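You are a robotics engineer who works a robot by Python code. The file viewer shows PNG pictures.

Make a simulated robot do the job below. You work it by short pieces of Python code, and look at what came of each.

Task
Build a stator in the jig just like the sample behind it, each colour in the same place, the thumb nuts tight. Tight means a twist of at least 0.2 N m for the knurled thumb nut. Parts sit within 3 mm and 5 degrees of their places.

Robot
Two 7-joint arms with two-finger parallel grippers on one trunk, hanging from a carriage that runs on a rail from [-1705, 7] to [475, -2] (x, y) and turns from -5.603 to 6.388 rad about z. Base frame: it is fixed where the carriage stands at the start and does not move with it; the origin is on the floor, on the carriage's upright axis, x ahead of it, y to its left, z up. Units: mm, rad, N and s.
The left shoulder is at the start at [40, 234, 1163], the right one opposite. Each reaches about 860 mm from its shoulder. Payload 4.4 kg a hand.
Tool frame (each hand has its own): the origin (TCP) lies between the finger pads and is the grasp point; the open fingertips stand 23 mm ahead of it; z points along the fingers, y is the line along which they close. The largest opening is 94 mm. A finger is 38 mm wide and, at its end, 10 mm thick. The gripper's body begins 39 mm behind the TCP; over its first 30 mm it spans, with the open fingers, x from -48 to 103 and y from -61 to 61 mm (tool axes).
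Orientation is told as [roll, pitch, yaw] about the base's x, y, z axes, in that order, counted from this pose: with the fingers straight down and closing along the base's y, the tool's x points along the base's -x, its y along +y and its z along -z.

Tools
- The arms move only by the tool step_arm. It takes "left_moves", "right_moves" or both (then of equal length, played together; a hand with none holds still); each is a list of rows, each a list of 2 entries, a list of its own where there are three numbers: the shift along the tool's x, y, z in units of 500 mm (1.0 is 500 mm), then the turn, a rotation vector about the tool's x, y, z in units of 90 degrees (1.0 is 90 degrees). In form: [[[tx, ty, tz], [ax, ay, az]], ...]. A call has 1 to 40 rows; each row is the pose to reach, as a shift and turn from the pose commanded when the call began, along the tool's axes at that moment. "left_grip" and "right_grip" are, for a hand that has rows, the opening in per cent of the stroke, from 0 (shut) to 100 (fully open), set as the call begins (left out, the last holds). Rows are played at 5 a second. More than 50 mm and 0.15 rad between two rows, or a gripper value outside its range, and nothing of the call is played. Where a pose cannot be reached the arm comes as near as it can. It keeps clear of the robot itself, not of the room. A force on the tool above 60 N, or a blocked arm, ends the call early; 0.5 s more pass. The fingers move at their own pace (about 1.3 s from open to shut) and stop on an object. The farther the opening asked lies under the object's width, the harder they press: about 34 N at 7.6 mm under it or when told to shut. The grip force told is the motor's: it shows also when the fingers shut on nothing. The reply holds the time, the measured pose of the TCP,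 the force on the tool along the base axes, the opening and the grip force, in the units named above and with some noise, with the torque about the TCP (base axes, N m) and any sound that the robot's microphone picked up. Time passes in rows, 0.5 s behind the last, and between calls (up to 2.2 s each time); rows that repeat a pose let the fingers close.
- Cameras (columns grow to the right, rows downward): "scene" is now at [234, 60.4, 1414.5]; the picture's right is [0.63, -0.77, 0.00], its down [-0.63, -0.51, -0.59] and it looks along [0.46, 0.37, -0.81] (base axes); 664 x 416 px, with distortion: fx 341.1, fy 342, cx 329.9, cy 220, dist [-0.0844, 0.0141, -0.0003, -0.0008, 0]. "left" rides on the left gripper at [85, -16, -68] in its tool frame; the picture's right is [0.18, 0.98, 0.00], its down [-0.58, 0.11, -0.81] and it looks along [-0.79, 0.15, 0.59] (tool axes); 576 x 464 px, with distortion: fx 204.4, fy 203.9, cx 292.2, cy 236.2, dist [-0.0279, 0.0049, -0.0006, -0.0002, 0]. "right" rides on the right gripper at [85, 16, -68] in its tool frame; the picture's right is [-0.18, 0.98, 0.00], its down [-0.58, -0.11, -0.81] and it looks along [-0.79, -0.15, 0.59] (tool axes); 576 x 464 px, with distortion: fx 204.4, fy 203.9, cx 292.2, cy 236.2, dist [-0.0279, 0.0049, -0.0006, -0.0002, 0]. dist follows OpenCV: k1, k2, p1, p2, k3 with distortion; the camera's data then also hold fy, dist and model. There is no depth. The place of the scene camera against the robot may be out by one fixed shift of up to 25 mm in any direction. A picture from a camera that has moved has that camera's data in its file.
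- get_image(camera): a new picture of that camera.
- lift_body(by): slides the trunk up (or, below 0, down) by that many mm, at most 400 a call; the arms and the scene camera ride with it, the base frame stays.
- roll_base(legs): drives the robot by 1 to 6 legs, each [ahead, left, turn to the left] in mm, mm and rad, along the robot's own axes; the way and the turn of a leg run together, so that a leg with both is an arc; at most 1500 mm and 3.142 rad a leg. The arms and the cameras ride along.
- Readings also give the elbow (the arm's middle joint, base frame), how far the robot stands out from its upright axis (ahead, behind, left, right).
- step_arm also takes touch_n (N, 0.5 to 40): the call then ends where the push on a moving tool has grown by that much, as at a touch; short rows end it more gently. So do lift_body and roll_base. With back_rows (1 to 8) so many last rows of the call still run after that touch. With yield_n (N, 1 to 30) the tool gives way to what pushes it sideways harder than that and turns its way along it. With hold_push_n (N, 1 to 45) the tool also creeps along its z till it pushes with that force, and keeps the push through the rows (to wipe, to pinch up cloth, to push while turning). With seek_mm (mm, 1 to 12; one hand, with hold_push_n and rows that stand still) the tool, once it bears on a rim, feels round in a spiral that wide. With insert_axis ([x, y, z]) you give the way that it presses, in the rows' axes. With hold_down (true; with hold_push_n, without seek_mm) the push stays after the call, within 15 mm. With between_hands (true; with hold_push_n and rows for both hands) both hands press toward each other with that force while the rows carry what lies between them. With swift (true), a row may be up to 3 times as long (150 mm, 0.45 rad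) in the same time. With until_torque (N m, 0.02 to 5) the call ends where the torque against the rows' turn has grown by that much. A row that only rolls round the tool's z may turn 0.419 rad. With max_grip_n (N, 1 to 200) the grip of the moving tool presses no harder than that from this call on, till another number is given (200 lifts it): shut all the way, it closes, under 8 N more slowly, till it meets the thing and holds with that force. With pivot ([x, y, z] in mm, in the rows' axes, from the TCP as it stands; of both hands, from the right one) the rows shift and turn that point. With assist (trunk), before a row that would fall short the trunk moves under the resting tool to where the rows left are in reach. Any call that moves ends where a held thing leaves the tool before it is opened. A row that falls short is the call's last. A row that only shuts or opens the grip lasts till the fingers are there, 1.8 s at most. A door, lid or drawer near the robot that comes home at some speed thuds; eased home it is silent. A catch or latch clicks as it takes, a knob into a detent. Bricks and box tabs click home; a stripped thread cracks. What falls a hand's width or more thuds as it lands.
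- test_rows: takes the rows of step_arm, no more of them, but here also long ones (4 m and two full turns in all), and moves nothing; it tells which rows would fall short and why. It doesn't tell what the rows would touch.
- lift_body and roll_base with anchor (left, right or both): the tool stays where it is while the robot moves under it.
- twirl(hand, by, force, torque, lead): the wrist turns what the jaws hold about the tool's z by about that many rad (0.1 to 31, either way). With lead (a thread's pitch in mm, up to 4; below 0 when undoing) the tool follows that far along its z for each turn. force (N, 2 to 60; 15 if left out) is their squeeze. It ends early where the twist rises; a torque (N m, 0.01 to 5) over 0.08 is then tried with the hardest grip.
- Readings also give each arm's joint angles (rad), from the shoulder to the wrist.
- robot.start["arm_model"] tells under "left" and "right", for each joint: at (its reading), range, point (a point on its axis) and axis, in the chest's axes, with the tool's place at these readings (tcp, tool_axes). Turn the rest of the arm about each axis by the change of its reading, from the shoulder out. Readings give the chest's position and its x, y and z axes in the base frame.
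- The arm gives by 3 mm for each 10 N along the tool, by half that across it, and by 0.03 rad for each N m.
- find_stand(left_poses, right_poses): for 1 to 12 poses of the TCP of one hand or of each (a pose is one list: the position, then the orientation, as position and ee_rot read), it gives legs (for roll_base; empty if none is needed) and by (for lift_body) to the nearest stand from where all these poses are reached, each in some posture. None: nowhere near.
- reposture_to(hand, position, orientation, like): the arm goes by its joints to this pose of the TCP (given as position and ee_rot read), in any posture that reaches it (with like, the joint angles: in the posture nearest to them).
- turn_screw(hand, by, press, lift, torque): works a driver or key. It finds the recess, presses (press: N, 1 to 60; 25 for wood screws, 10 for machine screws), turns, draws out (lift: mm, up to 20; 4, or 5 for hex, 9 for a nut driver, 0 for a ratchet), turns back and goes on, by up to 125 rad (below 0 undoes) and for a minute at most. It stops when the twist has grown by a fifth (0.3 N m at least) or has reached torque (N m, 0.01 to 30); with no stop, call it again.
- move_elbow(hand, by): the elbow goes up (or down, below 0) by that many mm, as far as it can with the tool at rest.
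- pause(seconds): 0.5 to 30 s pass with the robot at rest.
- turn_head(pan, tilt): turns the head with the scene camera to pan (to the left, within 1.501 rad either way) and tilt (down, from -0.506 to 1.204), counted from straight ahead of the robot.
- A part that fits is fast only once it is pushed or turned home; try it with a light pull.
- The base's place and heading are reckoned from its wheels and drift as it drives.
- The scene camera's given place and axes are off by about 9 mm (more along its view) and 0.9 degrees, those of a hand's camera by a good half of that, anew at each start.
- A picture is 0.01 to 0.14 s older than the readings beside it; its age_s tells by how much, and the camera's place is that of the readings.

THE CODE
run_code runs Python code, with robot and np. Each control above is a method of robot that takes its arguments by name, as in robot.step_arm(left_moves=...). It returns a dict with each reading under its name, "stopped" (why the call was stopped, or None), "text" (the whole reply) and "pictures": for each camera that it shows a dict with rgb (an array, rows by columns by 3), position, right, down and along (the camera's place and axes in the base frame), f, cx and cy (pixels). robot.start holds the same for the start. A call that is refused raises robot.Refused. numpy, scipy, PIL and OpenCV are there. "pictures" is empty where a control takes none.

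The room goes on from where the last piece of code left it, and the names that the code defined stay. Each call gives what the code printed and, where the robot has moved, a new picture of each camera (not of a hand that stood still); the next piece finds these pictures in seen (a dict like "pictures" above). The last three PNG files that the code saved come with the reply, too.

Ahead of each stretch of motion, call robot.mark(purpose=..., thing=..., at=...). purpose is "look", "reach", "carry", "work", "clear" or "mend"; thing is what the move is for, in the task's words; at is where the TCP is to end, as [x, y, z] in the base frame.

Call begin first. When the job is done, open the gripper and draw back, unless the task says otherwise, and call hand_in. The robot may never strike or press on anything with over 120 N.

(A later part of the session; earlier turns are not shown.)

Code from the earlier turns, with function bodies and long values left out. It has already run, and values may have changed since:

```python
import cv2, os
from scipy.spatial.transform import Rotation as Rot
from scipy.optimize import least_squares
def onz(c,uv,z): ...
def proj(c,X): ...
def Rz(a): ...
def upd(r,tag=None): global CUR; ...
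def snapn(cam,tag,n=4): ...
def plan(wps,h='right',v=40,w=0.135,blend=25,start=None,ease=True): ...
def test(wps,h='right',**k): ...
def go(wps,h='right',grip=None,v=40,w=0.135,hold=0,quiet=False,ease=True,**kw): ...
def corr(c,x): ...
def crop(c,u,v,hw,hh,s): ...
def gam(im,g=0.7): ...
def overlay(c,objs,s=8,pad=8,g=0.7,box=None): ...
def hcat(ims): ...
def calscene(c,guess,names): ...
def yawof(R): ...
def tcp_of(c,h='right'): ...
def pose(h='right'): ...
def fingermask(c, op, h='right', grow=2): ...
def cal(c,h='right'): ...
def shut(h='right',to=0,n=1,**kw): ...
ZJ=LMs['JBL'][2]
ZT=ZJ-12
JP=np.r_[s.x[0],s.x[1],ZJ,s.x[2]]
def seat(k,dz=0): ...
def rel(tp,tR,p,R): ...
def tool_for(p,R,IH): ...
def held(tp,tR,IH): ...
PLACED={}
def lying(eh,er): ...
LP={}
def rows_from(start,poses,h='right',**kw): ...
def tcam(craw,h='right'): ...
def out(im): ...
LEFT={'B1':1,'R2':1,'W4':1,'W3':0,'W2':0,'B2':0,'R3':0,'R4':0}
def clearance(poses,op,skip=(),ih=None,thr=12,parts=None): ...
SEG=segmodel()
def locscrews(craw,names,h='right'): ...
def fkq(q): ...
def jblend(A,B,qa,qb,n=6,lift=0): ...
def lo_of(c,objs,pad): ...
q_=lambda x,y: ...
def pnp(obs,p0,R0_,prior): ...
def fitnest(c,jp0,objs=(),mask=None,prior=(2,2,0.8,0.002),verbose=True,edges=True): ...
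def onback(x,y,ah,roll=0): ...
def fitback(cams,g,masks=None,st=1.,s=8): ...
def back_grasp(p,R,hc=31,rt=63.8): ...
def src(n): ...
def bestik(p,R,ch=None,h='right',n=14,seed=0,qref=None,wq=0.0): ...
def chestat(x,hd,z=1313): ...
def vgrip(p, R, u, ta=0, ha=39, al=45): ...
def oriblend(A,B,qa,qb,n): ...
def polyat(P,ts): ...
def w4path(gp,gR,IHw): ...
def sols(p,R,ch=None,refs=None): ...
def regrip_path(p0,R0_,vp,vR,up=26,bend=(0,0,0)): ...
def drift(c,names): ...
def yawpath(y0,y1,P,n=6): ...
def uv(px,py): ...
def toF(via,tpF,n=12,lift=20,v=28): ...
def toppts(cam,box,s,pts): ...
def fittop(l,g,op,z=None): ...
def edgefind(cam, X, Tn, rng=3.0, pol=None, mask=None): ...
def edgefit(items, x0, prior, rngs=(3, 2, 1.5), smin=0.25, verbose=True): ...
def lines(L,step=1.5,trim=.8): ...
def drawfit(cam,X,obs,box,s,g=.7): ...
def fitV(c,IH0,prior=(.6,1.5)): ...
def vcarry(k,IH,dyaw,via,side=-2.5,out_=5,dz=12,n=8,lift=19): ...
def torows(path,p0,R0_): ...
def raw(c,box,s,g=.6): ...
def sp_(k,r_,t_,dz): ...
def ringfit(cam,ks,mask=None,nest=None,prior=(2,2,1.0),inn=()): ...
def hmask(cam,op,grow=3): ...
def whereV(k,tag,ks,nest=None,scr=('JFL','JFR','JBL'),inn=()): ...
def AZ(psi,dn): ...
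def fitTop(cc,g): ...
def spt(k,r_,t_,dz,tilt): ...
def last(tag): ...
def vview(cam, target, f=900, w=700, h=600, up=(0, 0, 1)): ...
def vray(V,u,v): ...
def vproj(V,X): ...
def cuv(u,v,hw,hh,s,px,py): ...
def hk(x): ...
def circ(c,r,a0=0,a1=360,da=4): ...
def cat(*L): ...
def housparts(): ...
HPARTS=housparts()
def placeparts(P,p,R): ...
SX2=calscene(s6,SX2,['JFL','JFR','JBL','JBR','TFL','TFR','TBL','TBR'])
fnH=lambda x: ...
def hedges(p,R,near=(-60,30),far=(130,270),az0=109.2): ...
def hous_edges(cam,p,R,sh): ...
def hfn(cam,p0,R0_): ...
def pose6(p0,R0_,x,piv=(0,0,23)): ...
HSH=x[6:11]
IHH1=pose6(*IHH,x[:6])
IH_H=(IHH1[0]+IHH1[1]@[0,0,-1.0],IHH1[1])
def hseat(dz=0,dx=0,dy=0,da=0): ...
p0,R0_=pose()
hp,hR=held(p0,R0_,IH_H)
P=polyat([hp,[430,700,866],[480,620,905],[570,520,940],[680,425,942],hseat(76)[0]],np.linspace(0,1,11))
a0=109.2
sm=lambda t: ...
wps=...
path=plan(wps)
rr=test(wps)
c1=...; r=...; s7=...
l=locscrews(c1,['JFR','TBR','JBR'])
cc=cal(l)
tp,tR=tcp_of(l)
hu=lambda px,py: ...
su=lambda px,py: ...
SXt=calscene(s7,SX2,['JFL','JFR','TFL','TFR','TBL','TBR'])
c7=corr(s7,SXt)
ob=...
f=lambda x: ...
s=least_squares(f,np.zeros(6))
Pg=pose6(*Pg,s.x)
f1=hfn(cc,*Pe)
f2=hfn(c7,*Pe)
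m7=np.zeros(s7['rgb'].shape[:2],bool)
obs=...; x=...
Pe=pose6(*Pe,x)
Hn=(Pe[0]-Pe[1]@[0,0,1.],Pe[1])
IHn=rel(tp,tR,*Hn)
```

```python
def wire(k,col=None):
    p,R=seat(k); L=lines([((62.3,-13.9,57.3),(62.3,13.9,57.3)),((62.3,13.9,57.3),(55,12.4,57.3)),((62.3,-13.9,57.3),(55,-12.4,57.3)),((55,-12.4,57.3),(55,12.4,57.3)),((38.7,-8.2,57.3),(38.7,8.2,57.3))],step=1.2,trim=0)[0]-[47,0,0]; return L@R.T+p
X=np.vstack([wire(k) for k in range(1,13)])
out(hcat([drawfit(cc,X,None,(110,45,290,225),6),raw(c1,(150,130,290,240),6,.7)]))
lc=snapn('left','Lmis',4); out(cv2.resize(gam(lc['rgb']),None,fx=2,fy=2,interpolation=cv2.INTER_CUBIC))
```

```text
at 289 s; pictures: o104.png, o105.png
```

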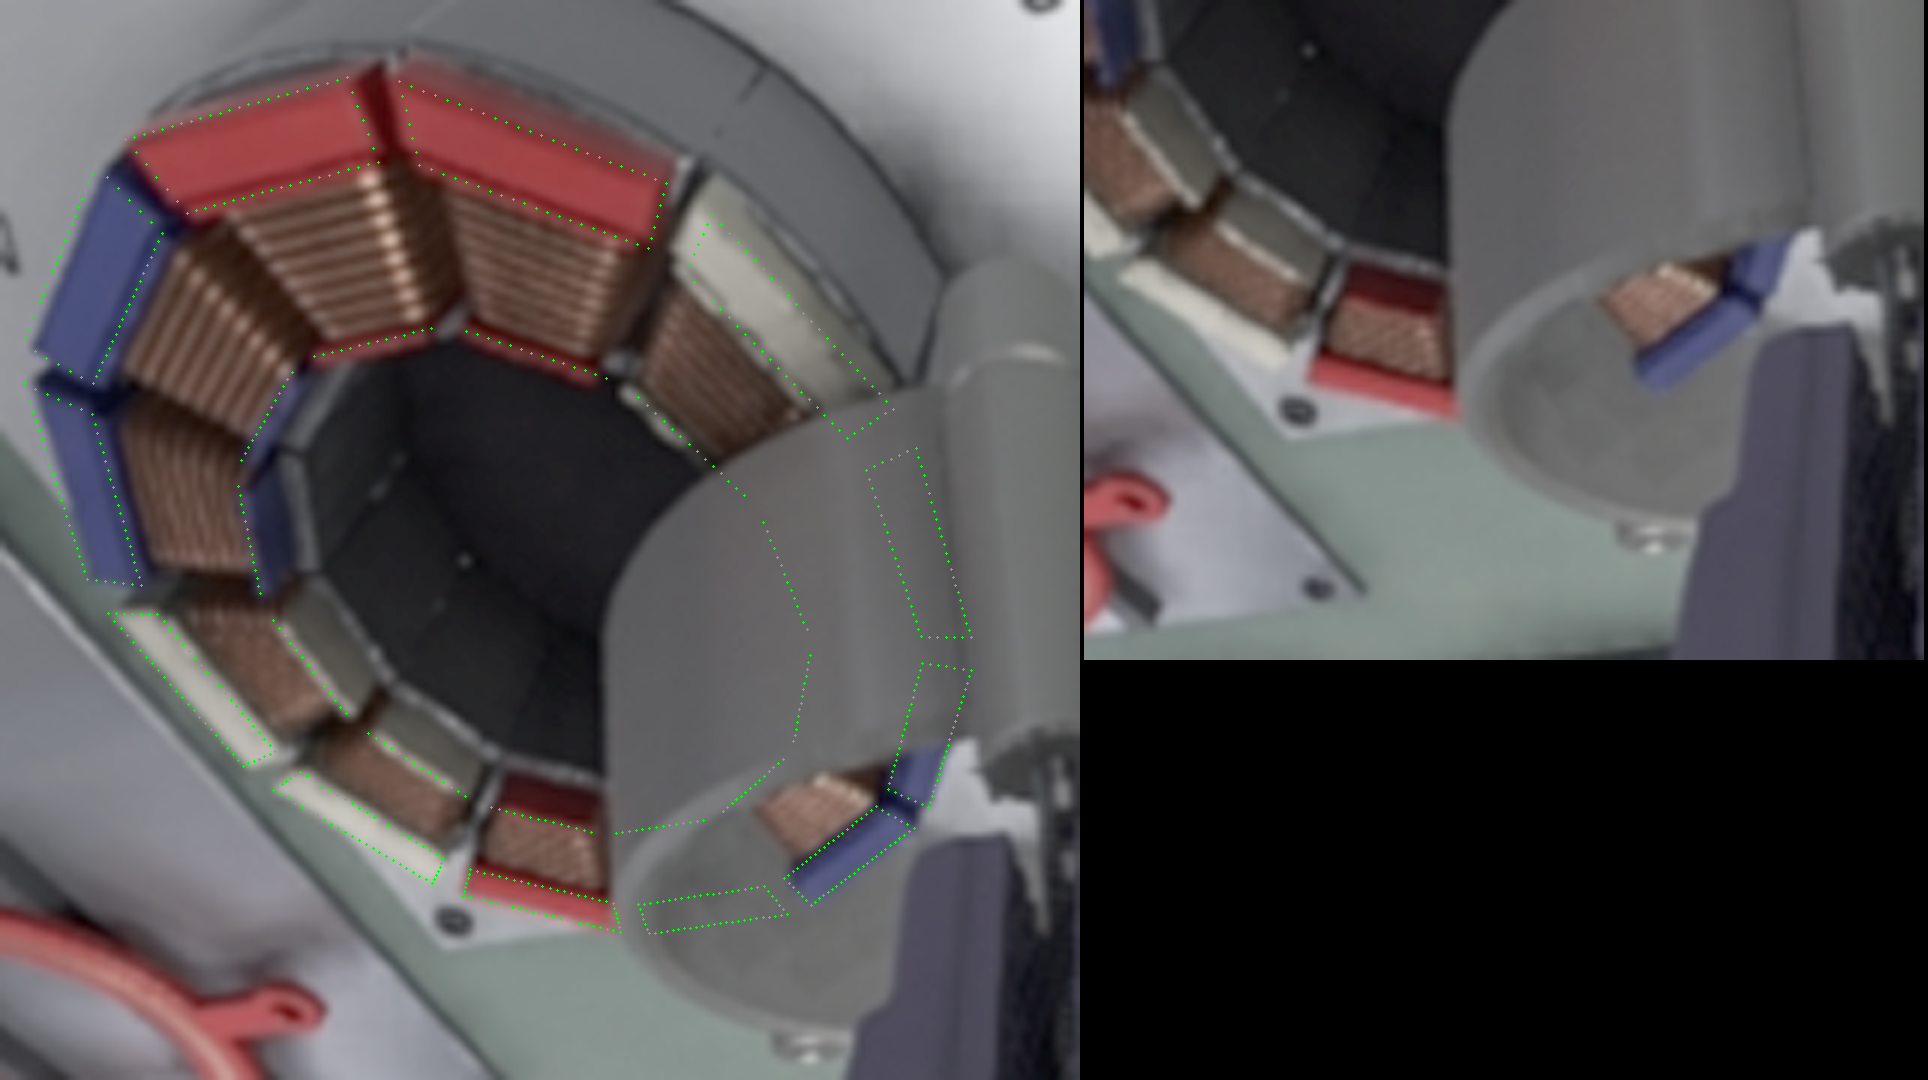

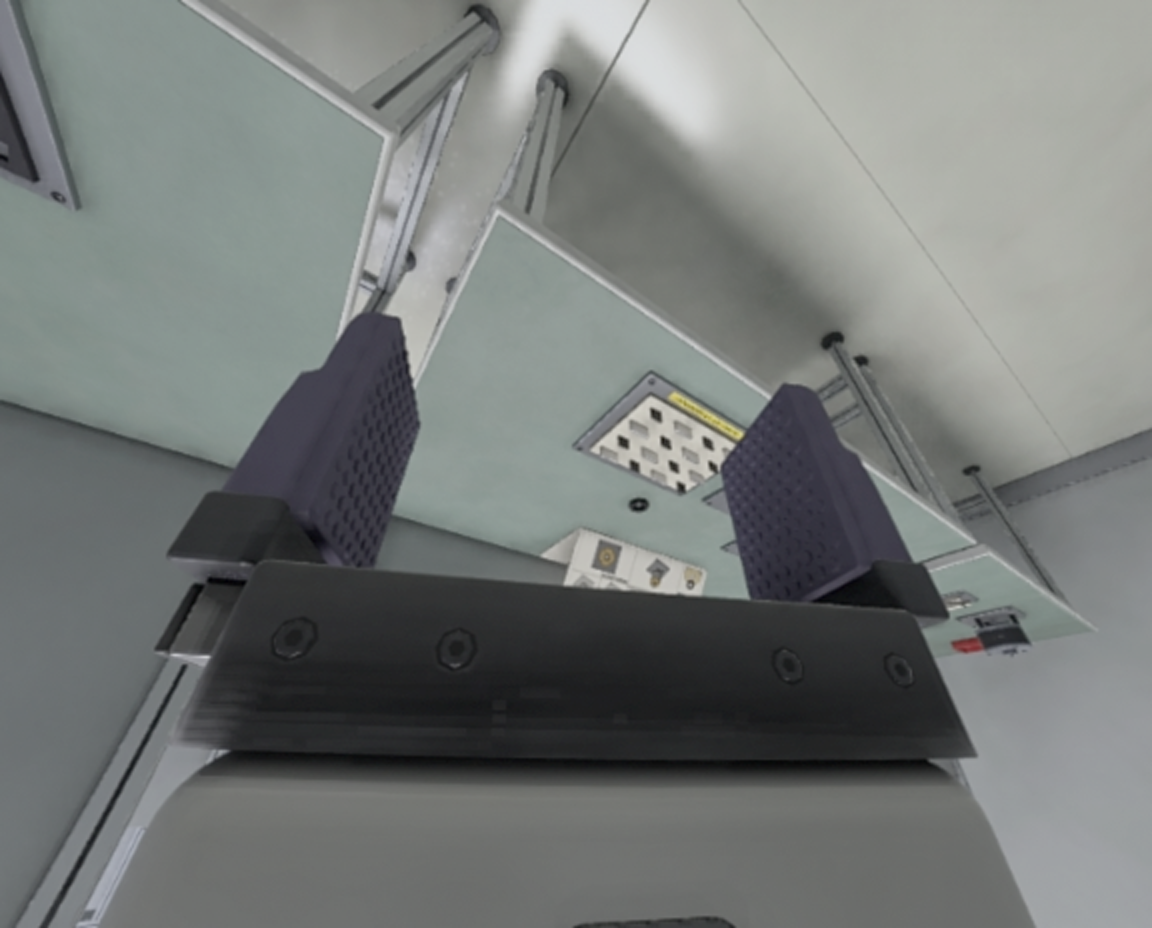

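```python
cmd=(np.array(wps[-1][0]),wps[-1][1]); act=pose(); print(cmd[0],act[0])
robot.mark(purpose='mend',thing='housing that slipped in the fingers',at=[520,520,930])
tgt=[cmd[0]+(act[0]-cmd[0])*t for t in(.35,.7,1)]+[act[0]+np.array([-1,5,15])*t for t in(.2,.4,.6,.8,1,1,1)]
r=rows_from(cmd,[(p,cmd[1]) for p in tgt]); print(r.get('right_mean force'))
c2=snapn('right','Hm1',5); s8=snapn('scene','sHm1',5)
out(hcat([raw(c1,(110,60,380,260),3.4,.7),raw(c2,(110,60,380,260),3.4,.7)]))
```

```text
[ 659.23  397.1  1008.36] [ 656.04  403.18 1019.13]
t 291.5 stop None p [651.9, 409.9, 1036.3] rot [-0.006, -0.003, 1.567] F [0.0, -1.0, -4.0] T [-0.18, 0.04, -0.01] open 5.3 33.9 q [0.634, 1.344, -0.983, 2.436, 1.192, -1.501, 1.454]
   ["right joints allow a turn about the tool's z of: [1.571, -4.363]"]
[-0.16, -0.23, -4.08]
at 291 s; pictures: scene, right, o106.png
```

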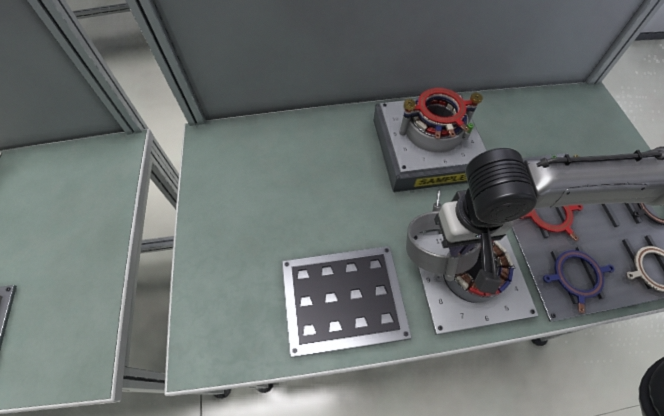

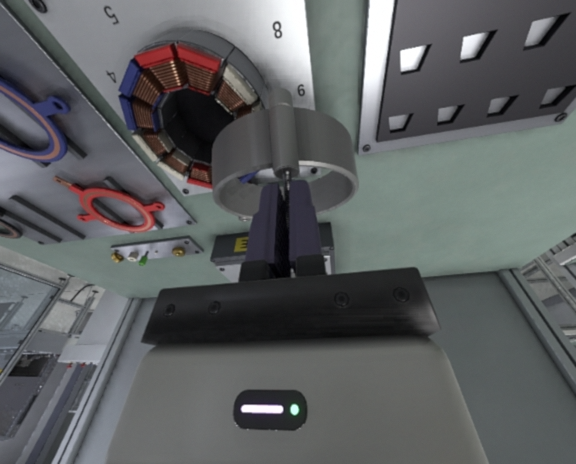

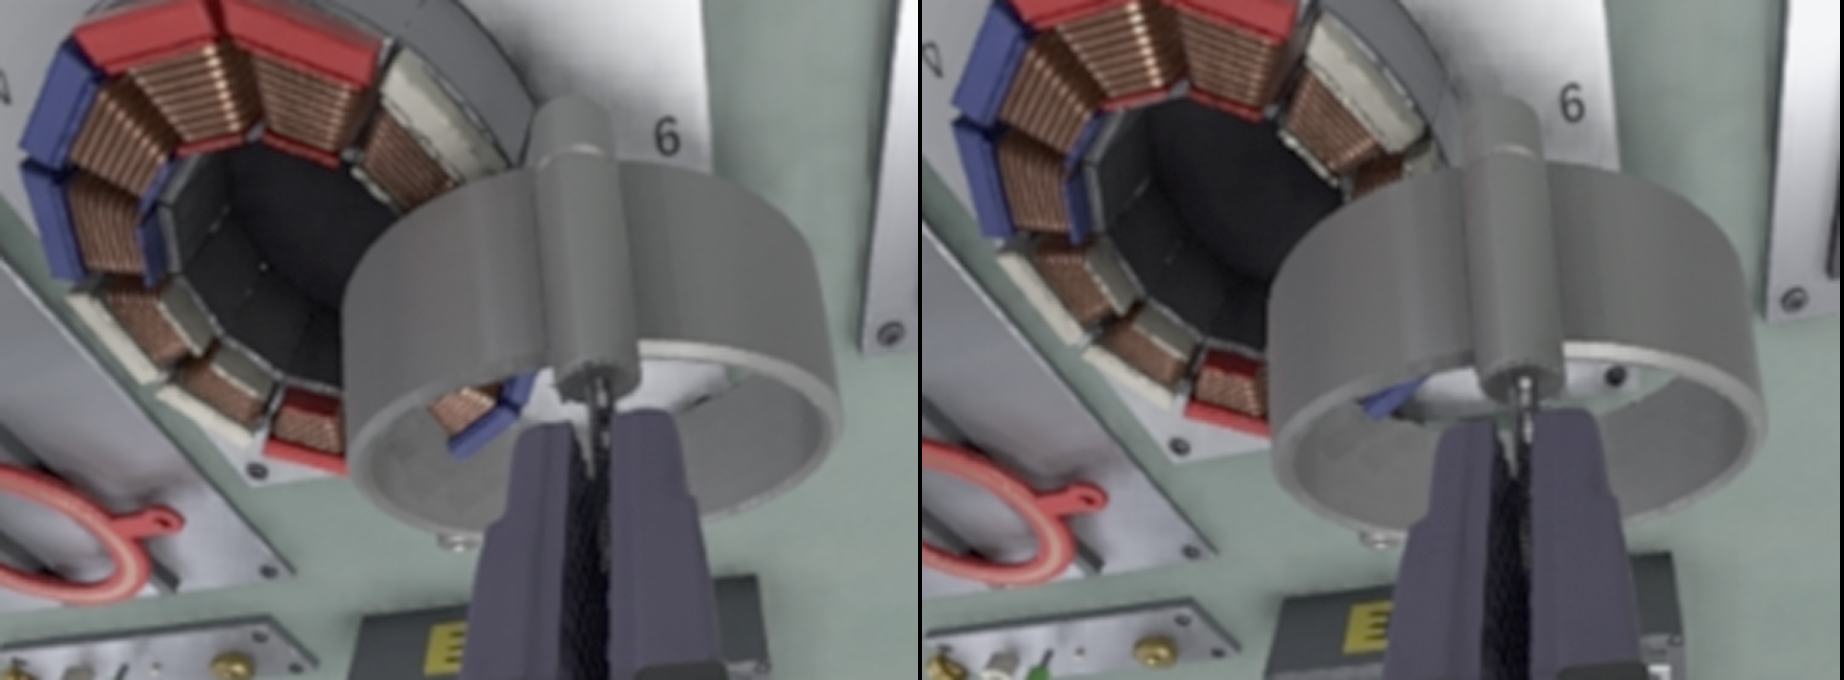

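```python
p0,R0_=pose()
wps=[(p0+[-2,6,24],R0_,6),(np.array([615,460,1062.]),R0_,10),(np.array([540,520,1050.]),R0_,14),(np.array([480,548,1010.]),R0_,12)]
PL12=PLACED.pop(12); clearance(plan(wps),5.2,ih=IHn,parts=HPARTS,thr=25); rr=test(wps)
r=go(wps); c2=snapn('right','Hm2',5); s8=snapn('scene','sHm2',6)
out(cv2.resize(gam(s8['rgb'])[120:360,300:560],None,fx=5,fy=5,interpolation=cv2.INTER_CUBIC))
```

```text
{('held', 'jig'): (13.4, 0), ('held', 'p11'): (6.7, 0), ('held', 'p10'): (17.0, 0), ('held', 'p9'): (17.0, 0), ('held', 'p8'): (17.0, 0), ('held', 'p7'): (18.6, 0), ('held', 'p1'): (9.0, 0), ('held', 'p2'): (21.9, 0), ('held', 'sample'): (6.3, 18), ('held', 'table'): (-2.3, 24)}
25 rows: every row is in reach
t 296.7 stop None p [480.1, 547.3, 1011.3] rot [-0.007, -0.007, 1.566] F [-0.5, -4.0, 2.7] T [-0.11, -0.06, -0.03] open 5.4 34.2 q [0.909, 0.731, -1.059, 1.813, 1.107, -1.712, 1.33]
   ["right joints allow a turn about the tool's z of: [1.92, -4.363]"]
at 297 s; pictures: scene, right, o107.png
```

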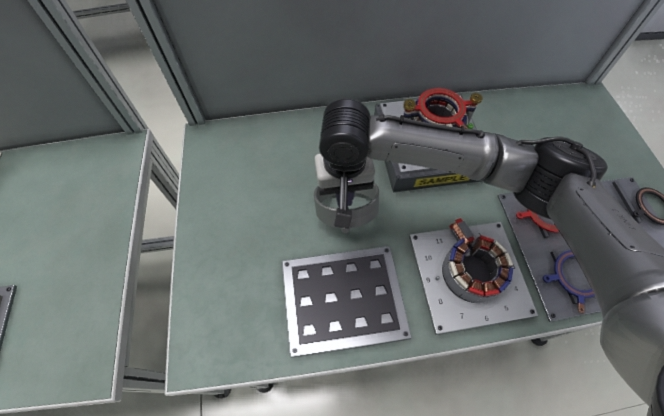

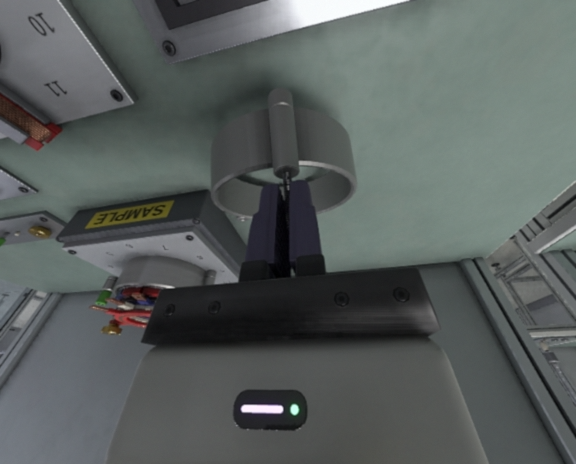

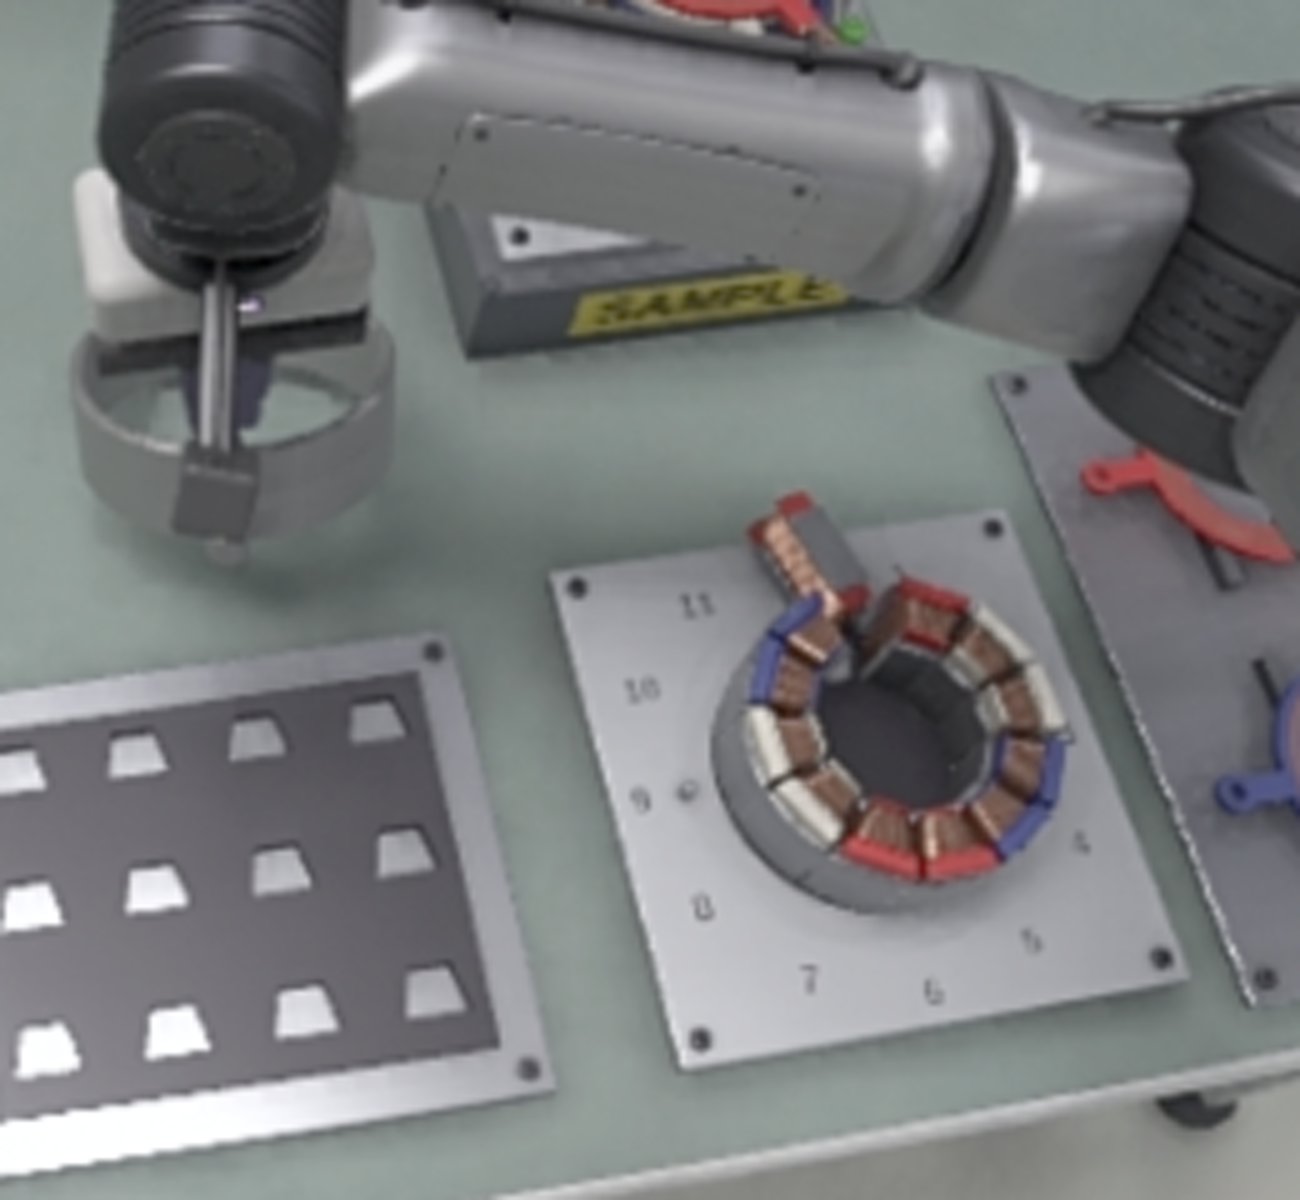

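```python
tc=tcam(c2); Pe=(IHn[0]+IHn[1]@[0,0,1.],IHn[1]); f1=hfn(tc,*Pe)
x,obs=edgefit([(tc,lambda x:f1(*pose6(*Pe,x),HSH),hmask(tc,5.4))],np.zeros(6),[1,1,1,2,2,2],rngs=(2,1.5))
Pe=pose6(*Pe,x); IHn2=(Pe[0]-Pe[1]@[0,0,1.],Pe[1])
p0,R0_=pose(); hp,hR=held(p0,R0_,IHn2); print(hp,Rot.from_matrix(hR).as_euler('ZYX',degrees=True))
V=np.vstack([q['V'] for q in HPARTS])@hR.T+hp; low=V[V[:,2].argmin()]; print('lowest',low)
n=hR[:,2]; ax=np.cross(n,[0,0,1]); ang=np.arcsin(np.linalg.norm(ax)); ax/=np.linalg.norm(ax); print(np.degrees(ang),ax)
def rolled(t,lift=0):
    D=Rot.from_rotvec(ax*ang*t).as_matrix(); hp2,hR2=low+D@(hp-low),D@hR
    z=(np.vstack([q['V'] for q in HPARTS])@hR2.T+hp2)[:,2].min(); hp2=hp2+[0,0,low[2]-z+lift]
    return tool_for(hp2,hR2,IHn2)
wps=[(*rolled(t,2.2),8) for t in(.15,.3,.5,.7,.85,1)]
print(held(*wps[-1][:2],IHn2)[0]); clearance(plan(wps,w=.06),5.4,ih=IHn2,parts=HPARTS,thr=20); rr=test(wps,w=.06)
```

```text
edgefit [ 0.43 -0.55 -0.32  1.05  0.05  0.11] n 113 med|r| 0.1
[496.52 580.98 885.38] [79.48 25.21 -4.64]
lowest [510.69 657.3  848.83]
25.609017522715707 [ 1.  0. -0.]
[496.56 572.67 851.03]
{('held', 'table'): (-0.5, 0), ('held', 'tray'): (-1.0, 12)}
13 rows: every row is in reach
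at 297 s; pictures: scene
```

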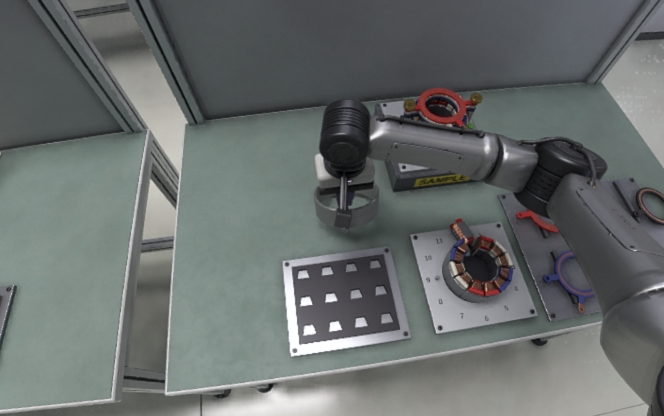

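```python
def rolled2(t,lift):
    p,R=rolled(t,lift); return p+np.array([-6,32,0])*min(t*1.3,1),R
wps=[(*rolled2(t,3.5),8) for t in(.05,.15,.3,.5,.7,.85,1)]
cl=clearance(plan(wps,w=.06),5.4,ih=IHn2,parts=HPARTS,thr=20); rr=test(wps,w=.06)
if 'every' in rr['text'] and cl.get(('held','tray'),(99,))[0]>8:
    r=go(wps,w=.06,hold=2); print(r['right_mean force'])
    c2=snapn('right','Hm3',5); tc=tcam(c2); f1=hfn(tc,*Pe)
    x,obs=edgefit([(tc,lambda x:f1(*pose6(*Pe,x),HSH),hmask(tc,5.4))],np.zeros(6),[1,1,1,2,2,2],rngs=(3,2,1.5))
    Pe=pose6(*Pe,x); IHn2=(Pe[0]-Pe[1]@[0,0,1.],Pe[1]); hp,hR=held(*pose(),IHn2); print(hp,Rot.from_matrix(hR).as_euler('ZYX',degrees=True))
    out(drawfit(tc,f1(*Pe,HSH)[0],obs[0],(190,70,380,260),5))
```

```text
{('held', 'table'): (0.8, 0)}
11 rows: every row is in reach
t 299.4 stop None p [473.1, 519.6, 952.3] rot [0.0, -0.461, 1.568] F [-0.7, -0.8, -1.0] T [0.07, 0.0, -0.01] open 5.4 34.3 q [0.791, 0.745, -1.243, 1.993, 0.511, -1.574, 1.555]
   ["right joints allow a turn about the tool's z of: [2.618, -5.236]"]
[0.12, -0.89, -0.92]
edgefit [-4.42 -0.67  0.61  0.73  1.07  0.02] n 120 med|r| 0.24
[489.91 600.82 852.58] [80.54  0.75  0.86]
at 299 s; pictures: scene, right, o108.png
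```

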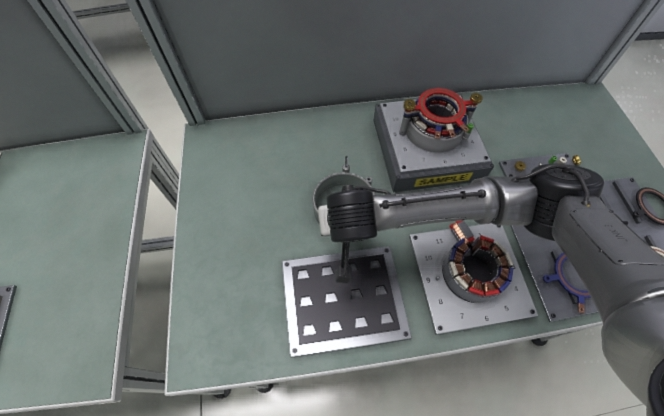

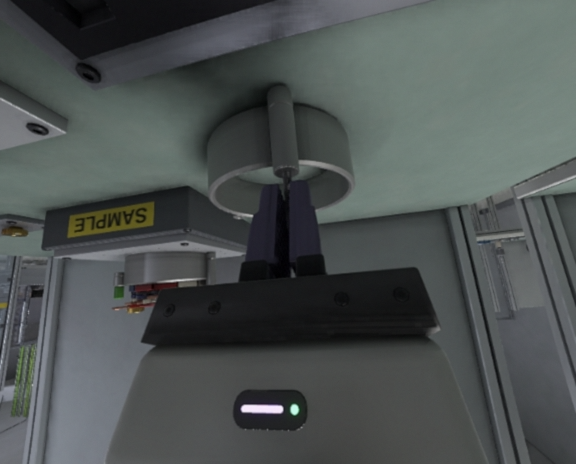

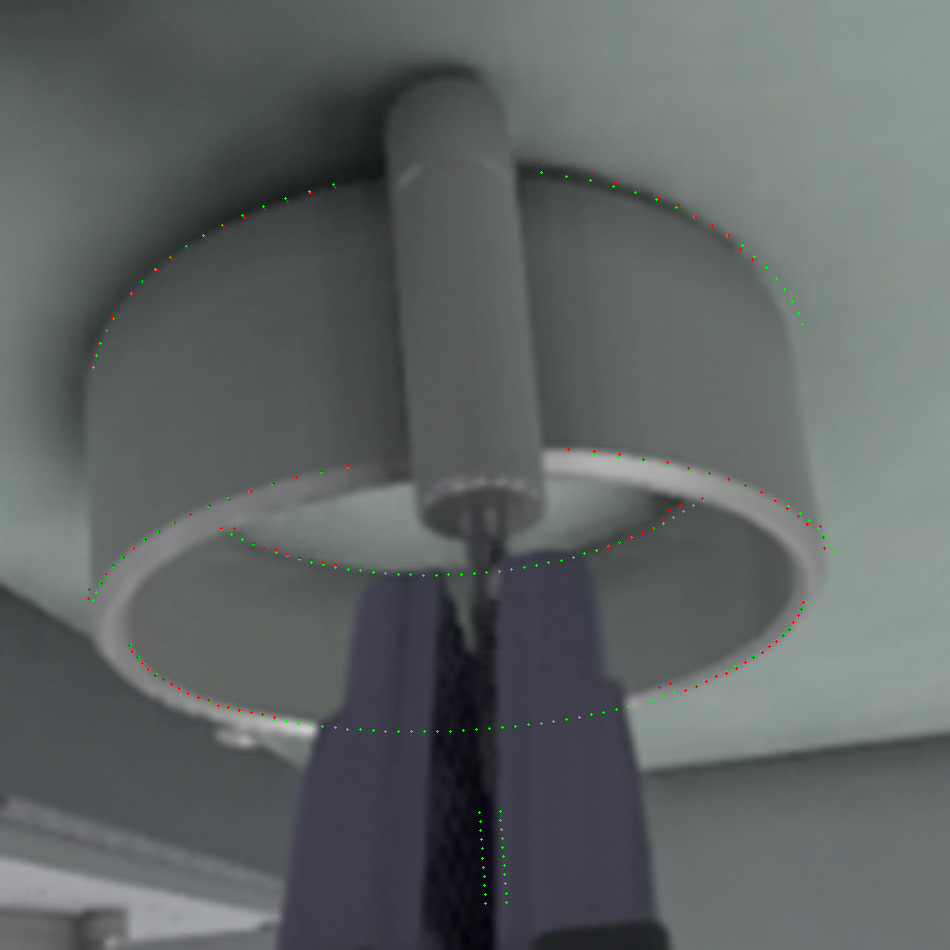

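```python
p0,R0_=pose()
r=rows_from((p0,R0_),[(p0+[0,0,-1.2],R0_),(p0+[0,0,-1.5],R0_)],right_grip=22/94*100)
s9=snapn('scene','sHm4',6); SX2=calscene(s9,SX2,['JFL','JFR','JBL','JBR','TFL','TFR','TBL','TBR']); c9=corr(s9,SX2)
def onback(x,y,ah,roll=0,z=None):
    eh=np.array([np.cos(np.radians(ah)),np.sin(np.radians(ah)),0]); R=lying(eh,[0,0,-1])@Rz(np.radians(roll)); return np.array([x,y,(ZB if z is None else z)+14.9])-R@[3,0,28],R
ZB=ZJ
ch2=cal(last('Hm2')); print(onz(c9,(461,229),ZJ+29),)
g=np.array([735,492,92,0.]); 
out(hcat([overlay(c9,[(SEG,*onback(*g))],12,12),overlay(ch2,[(SEG,*onback(*g))],8,box=(0,70,80,165))]))
```

```text
t 300.3 stop None p [472.9, 520.9, 949.0] rot [0.002, -0.451, 1.564] F [0.3, -0.4, 0.3] T [-0.06, 0.01, 0.01] open 22.1 0.1 q [0.787, 0.744, -1.241, 1.988, 0.518, -1.567, 1.553]
   ["right joints allow a turn about the tool's z of: [2.618, -5.236]"]
[ -0.88  13.76 -10.73] [ 0.65 -0.9   0.54] [-0.03 -0.33 -0.17 -0.38 -0.17 -0.21  0.64  0.82  0.13  0.41 -0.19 -0.07 -0.11  0.06 -0.06 -0.27]
[733.56 488.06 890.71]
at 300 s; pictures: scene, right, o109.png
```

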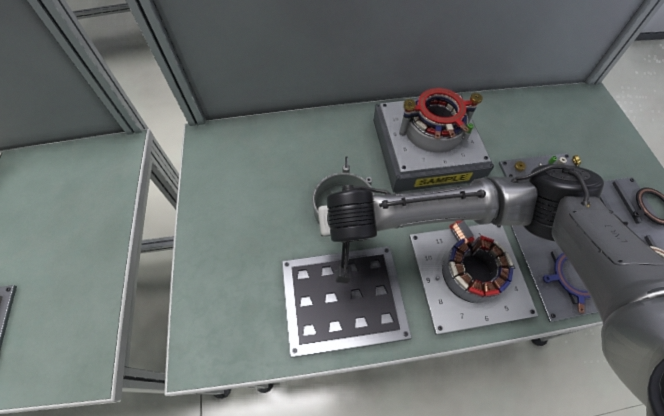

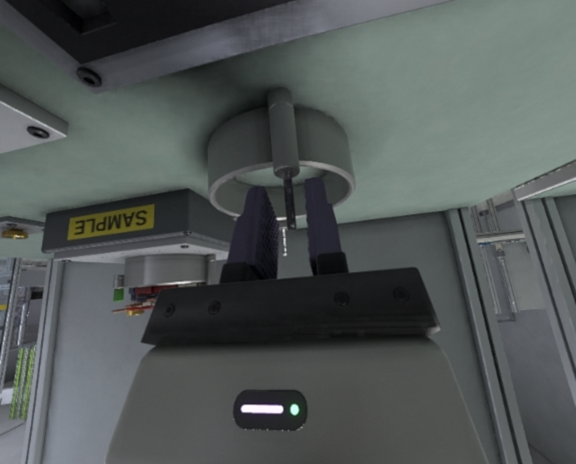

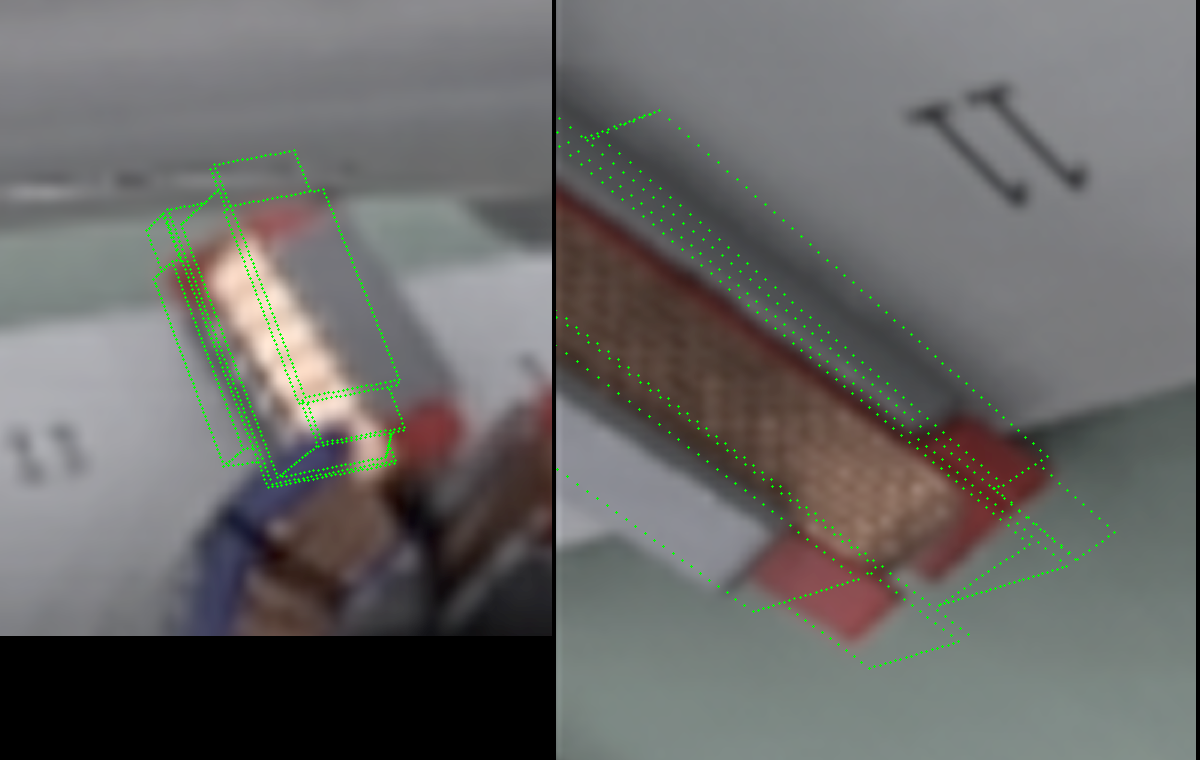

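```python
SX2=calscene(s8,SXt,['JFL','JFR','JBL','JBR','TFL','TFR','TBL','TBR']); c8=corr(s8,SX2)
k8=lambda px,py:np.array([300+(px+.5)/5-.5,120+(py+.5)/5-.5]); k2=lambda px,py:np.array([(px-556+.5)/8-.5,70+(py+.5)/8-.5])
ob=[(c8,(38,-8.2,57.3),k8(777,497)),(c8,(38,8.2,57.3),k8(806,490)),(c8,(38,8.2,0),k8(871,599)),(ch2,(38,8.2,57.3),k2(853,641)),(ch2,(38,-8.2,57.3),k2(903,597))]
best=None
for sg in(1,-1):
    f=lambda x:np.concatenate([proj(c,onback(*x)[0]+onback(*x)[1]@(np.array(X)*[1,sg,1]-[47,0,0]))-u for c,X,u in ob]+[[x[3]/5]])
    s=least_squares(f,[741,484,100,0]); print(sg,s.x,s.cost)
    if best is None or s.cost<best.cost: best=s
R12=best.x; x,im=fitback([ch2],R12,s=7); out(hcat([overlay(c8,[(SEG,*onback(*x))],12,12),im])); R12=x
```

```text
[ -2.62  17.25 -10.89] [ 0.91 -0.82  0.37] [ 0.03 -0.06 -0.05  0.02 -0.1   0.22  0.14 -0.05  0.14  0.05 -0.03  0.   -0.11 -0.12 -0.03 -0.06]
1 [741.32 487.14 112.9   37.39] 62.04515250204121
-1 [739.73 487.6  103.24   3.76] 2.2509970282401865
back [740.49 488.41 105.45   3.11] [0.19]
at 300 s; pictures: o110.png
```

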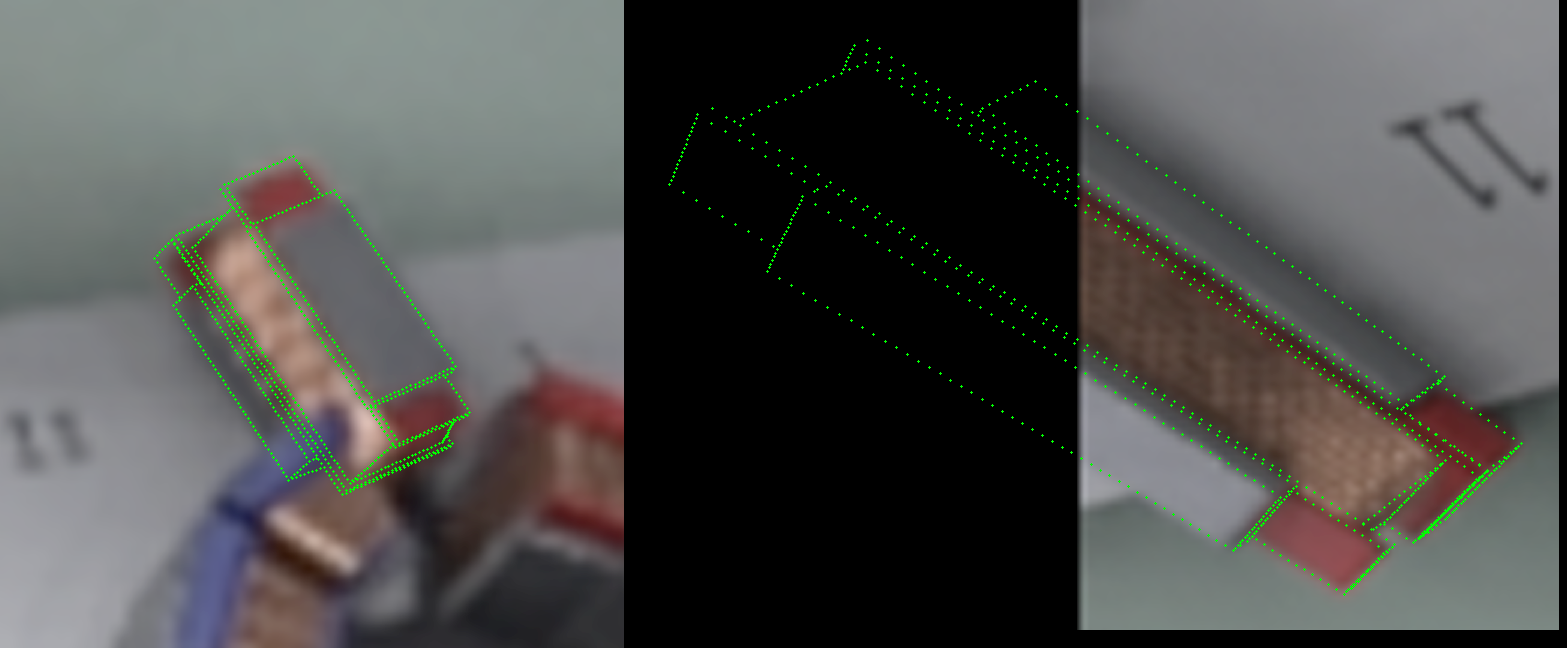

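```python
c=snapn('right','Hrel',4); cc=cal(c); H0=(np.array([490,601,ZT]),Rz(np.radians(80.5))); Pe=(H0[0]+[0,0,1],H0[1]); f1=hfn(cc,*Pe)
x,obs=edgefit([(cc,lambda x:f1(*pose6(*Pe,np.r_[x[0],x[1],0,0,0,x[2]]),HSH),hmask(cc,22))],np.zeros(3),[3,3,2],rngs=(3,2,1.5))
Pe=pose6(*Pe,np.r_[x[0],x[1],0,0,0,x[2]]); H0=(Pe[0]-[0,0,1],Pe[1]); print(H0[0]); HOUS={'housing':placeparts(HPARTS,*H0)}
LP['R12']=onback(*R12); LEFT['R12']=0
gp,gR=back_grasp(*onback(*R12[:3],0),hc=40,rt=64.3); print(gp,yawof(gR))
p0,R0_=pose(); A=(p0+[0,-4,34],R0_); B=(gp+[0,0,62],gR)
ob=oriblend(A,B,CUR['right_joint angles'],[0.9,1.3,-1.4,2.0,1.2,-1.3,-1.9],8)
P=polyat([A[0],[560,515,1000],[680,510,990],B[0]],np.linspace(0,1,9))
wps=[(*A,14)]+[(P[i],ob[i][1]) for i in range(1,8)]+[B,(gp+[0,0,36],gR,18)]
clearance(plan(wps,w=.145)+[(gp,gR)],42,thr=18); rr=test(wps,w=.145)
```

```text
edgefit [ 1.86 -1.13 -0.19] n 132 med|r| 0.1
[491.42 602.65 849.71]
[737.3  499.98 885.31] -74.54993686368019
{('finger', 'housing'): (13.0, 0), ('finger', 'p11'): (13.5, 30), ('finger', 'R12'): (3.7, 30), ('finger', 'table'): (12.6, 30), ('finger', 'jig'): (0.6, 30), ('rail', 'p11'): (7.9, 30), ('rail', 'p1'): (14.0, 30)}
30 rows: every row is in reach
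at 300 s; pictures: scene
```

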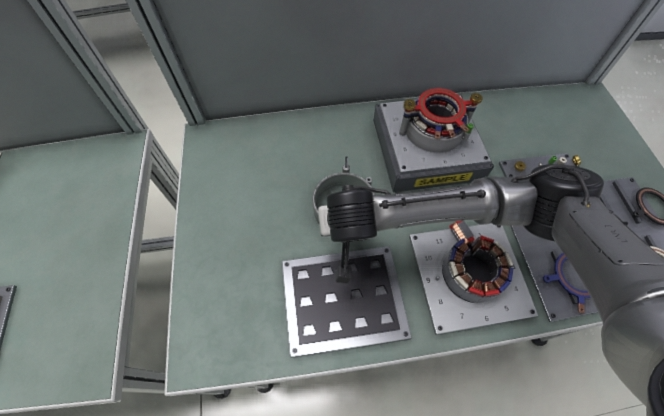

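```python
robot.mark(purpose='mend',thing='red segment knocked out of place 12',at=list(gp))
r=go(wps,w=.145,grip=42)
c=snapn('right','R12pre',4); cc=cal(c)
x,im=fitback([cc],np.array(R12),masks=[fingermask(cc,42,grow=1)],s=10); print(x-R12); out(im)
```

```text
t 306.9 stop None p [737.6, 500.0, 922.1] rot [-0.001, -0.003, -1.303] F [0.2, 0.3, -0.4] T [-0.03, -0.04, 0.0] open 42.2 0.0 q [1.065, 1.382, -1.696, 1.969, 1.206, -1.047, -2.314]
   ["right joints allow a turn about the tool's z of: [5.236, -0.698]"]
back [741.71 487.32 104.24   3.55] [0.46]
[ 1.22 -1.09 -1.21  0.44]
at 307 s; pictures: scene, right, o111.png
```

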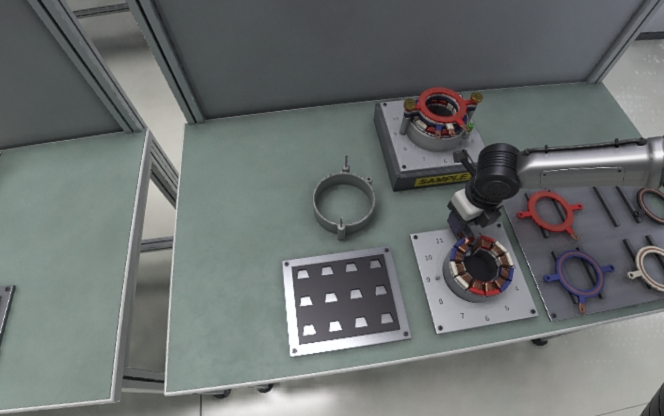

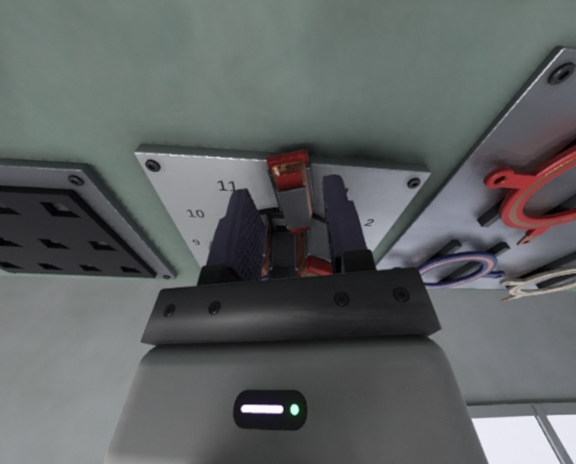

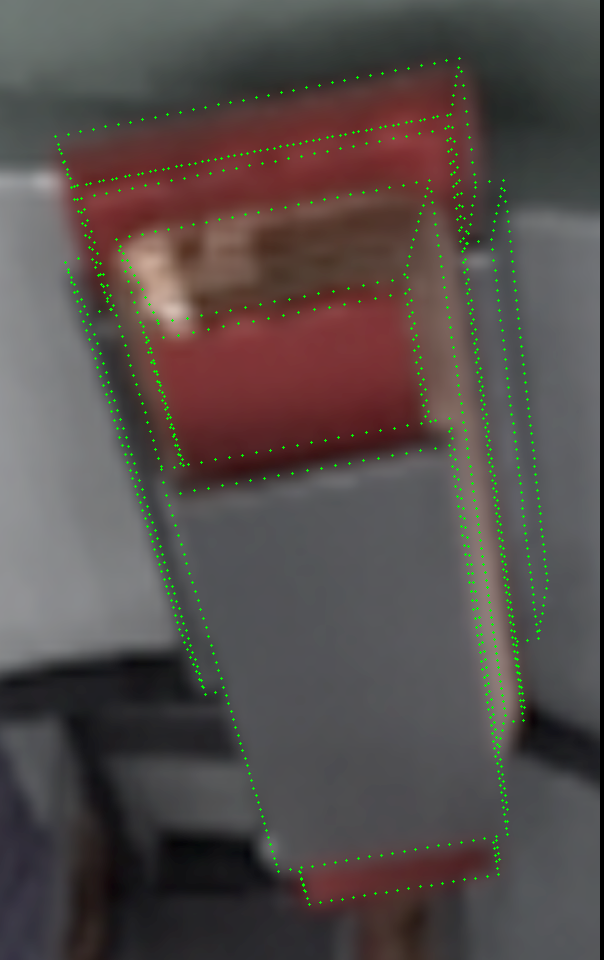

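```python
R12=x; pb,Rb=onback(*R12); pb0,Rb0=onback(*R12[:3],0)
gp,gR=back_grasp(pb0,Rb0,hc=40,rt=64.3); d=(pb+Rb@[15.5,0,28])-(pb0+Rb0@[15.5,0,28]); gp[:2]+=d[:2]
p0,R0_=pose()
r=rows_from((p0,R0_),[(gp+[0,0,dz],gR) for dz in (31,26,21,16,11,7,4,2,0.5,-0.6,-1.4,-1.4)],touch_n=4)
r=shut(); LEFT.pop('R12',None)
cg=snapn('right','R12grip',4); p0,R0_=pose()
r=go([(p0+[0,5,14],R0_,5)])
cu=snapn('right','R12up',4)
out(hcat([gam(crop(cg,292,228,40,52,8),.6),gam(crop(cu,292,228,40,52,8),.6)]))
IHw=(np.array([-40.5,0.0,5.0]),rel(gp,gR,pb0,Rb0)[1]); tpF=np.array([822,312,ZJ+40.5])
wps=toF([[790,505,945],[850,480,975],[864,410,978],[849,344,957]],tpF,n=10,lift=22,v=22)
clearance(plan(wps),31.7,ih=IHw,thr=22); rr=test(wps)
```

```text
t 309.9 stop stopped in row 12 (right hand): the force on the tool changed by as much as was asked; the commanded pose now lies on the row's line, as far along as the tool got p [738.2, 500.2, 884.0] rot [0.0, -0.003, -1.325] F [-0.1, -0.2, 0.9] T [0.02, -0.02, 0.0] open 42.2 0.4 q [1.0, 1.33, -1.717, 1.899, 1.162, -0.972, -2.276]
   ["right joints allow a turn about the tool's z of: [5.236, -0.698]", "stopped in row 12 (right hand): the force on the tool changed by as much as was asked; the commanded pose now lies on the row's line, as far along as the tool got"]
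t 311.4 stop None p [737.6, 497.2, 885.1] rot [0.001, 0.001, -1.324] F [-0.3, 0.2, 0.7] T [-0.02, 0.0, -0.02] open 32.3 34.2 q [1.0, 1.33, -1.717, 1.902, 1.159, -0.97, -2.272]
   ["right joints allow a turn about the tool's z of: [5.236, -0.698]"]
t 312.7 stop None p [738.3, 503.8, 899.0] rot [-0.001, -0.002, -1.324] F [-0.3, 0.6, -2.4] T [0.02, 0.03, 0.02] open 32.3 34.1 q [1.019, 1.347, -1.7, 1.915, 1.185, -1.0, -2.292]
   ["right joints allow a turn about the tool's z of: [5.236, -0.698]"]
{('finger', 'jig'): (17.4, 0), ('finger', 'p11'): (14.3, 2), ('held', 'jig'): (9.0, 22), ('held', 'p11'): (14.0, 0), ('held', 'p1'): (3.3, 3), ('finger', 'p1'): (14.5, 4), ('held', 'p2'): (17.2, 5), ('finger', 'p3'): (19.6, 17), ('finger', 'p5'): (20.0, 18), ('finger', 'p4'): (20.1, 22), ('body', 'ringplate'): (14.2, 22), ('rail', 'ringplate'): (13.5, 22), ('body', 'table'): (13.5, 22), ('finger', 'ringplate'): (19.5, 22), ('held', 'table'): (21.0, 22)}
23 rows: every row is in reach
at 313 s; pictures: scene, right, o112.png
```

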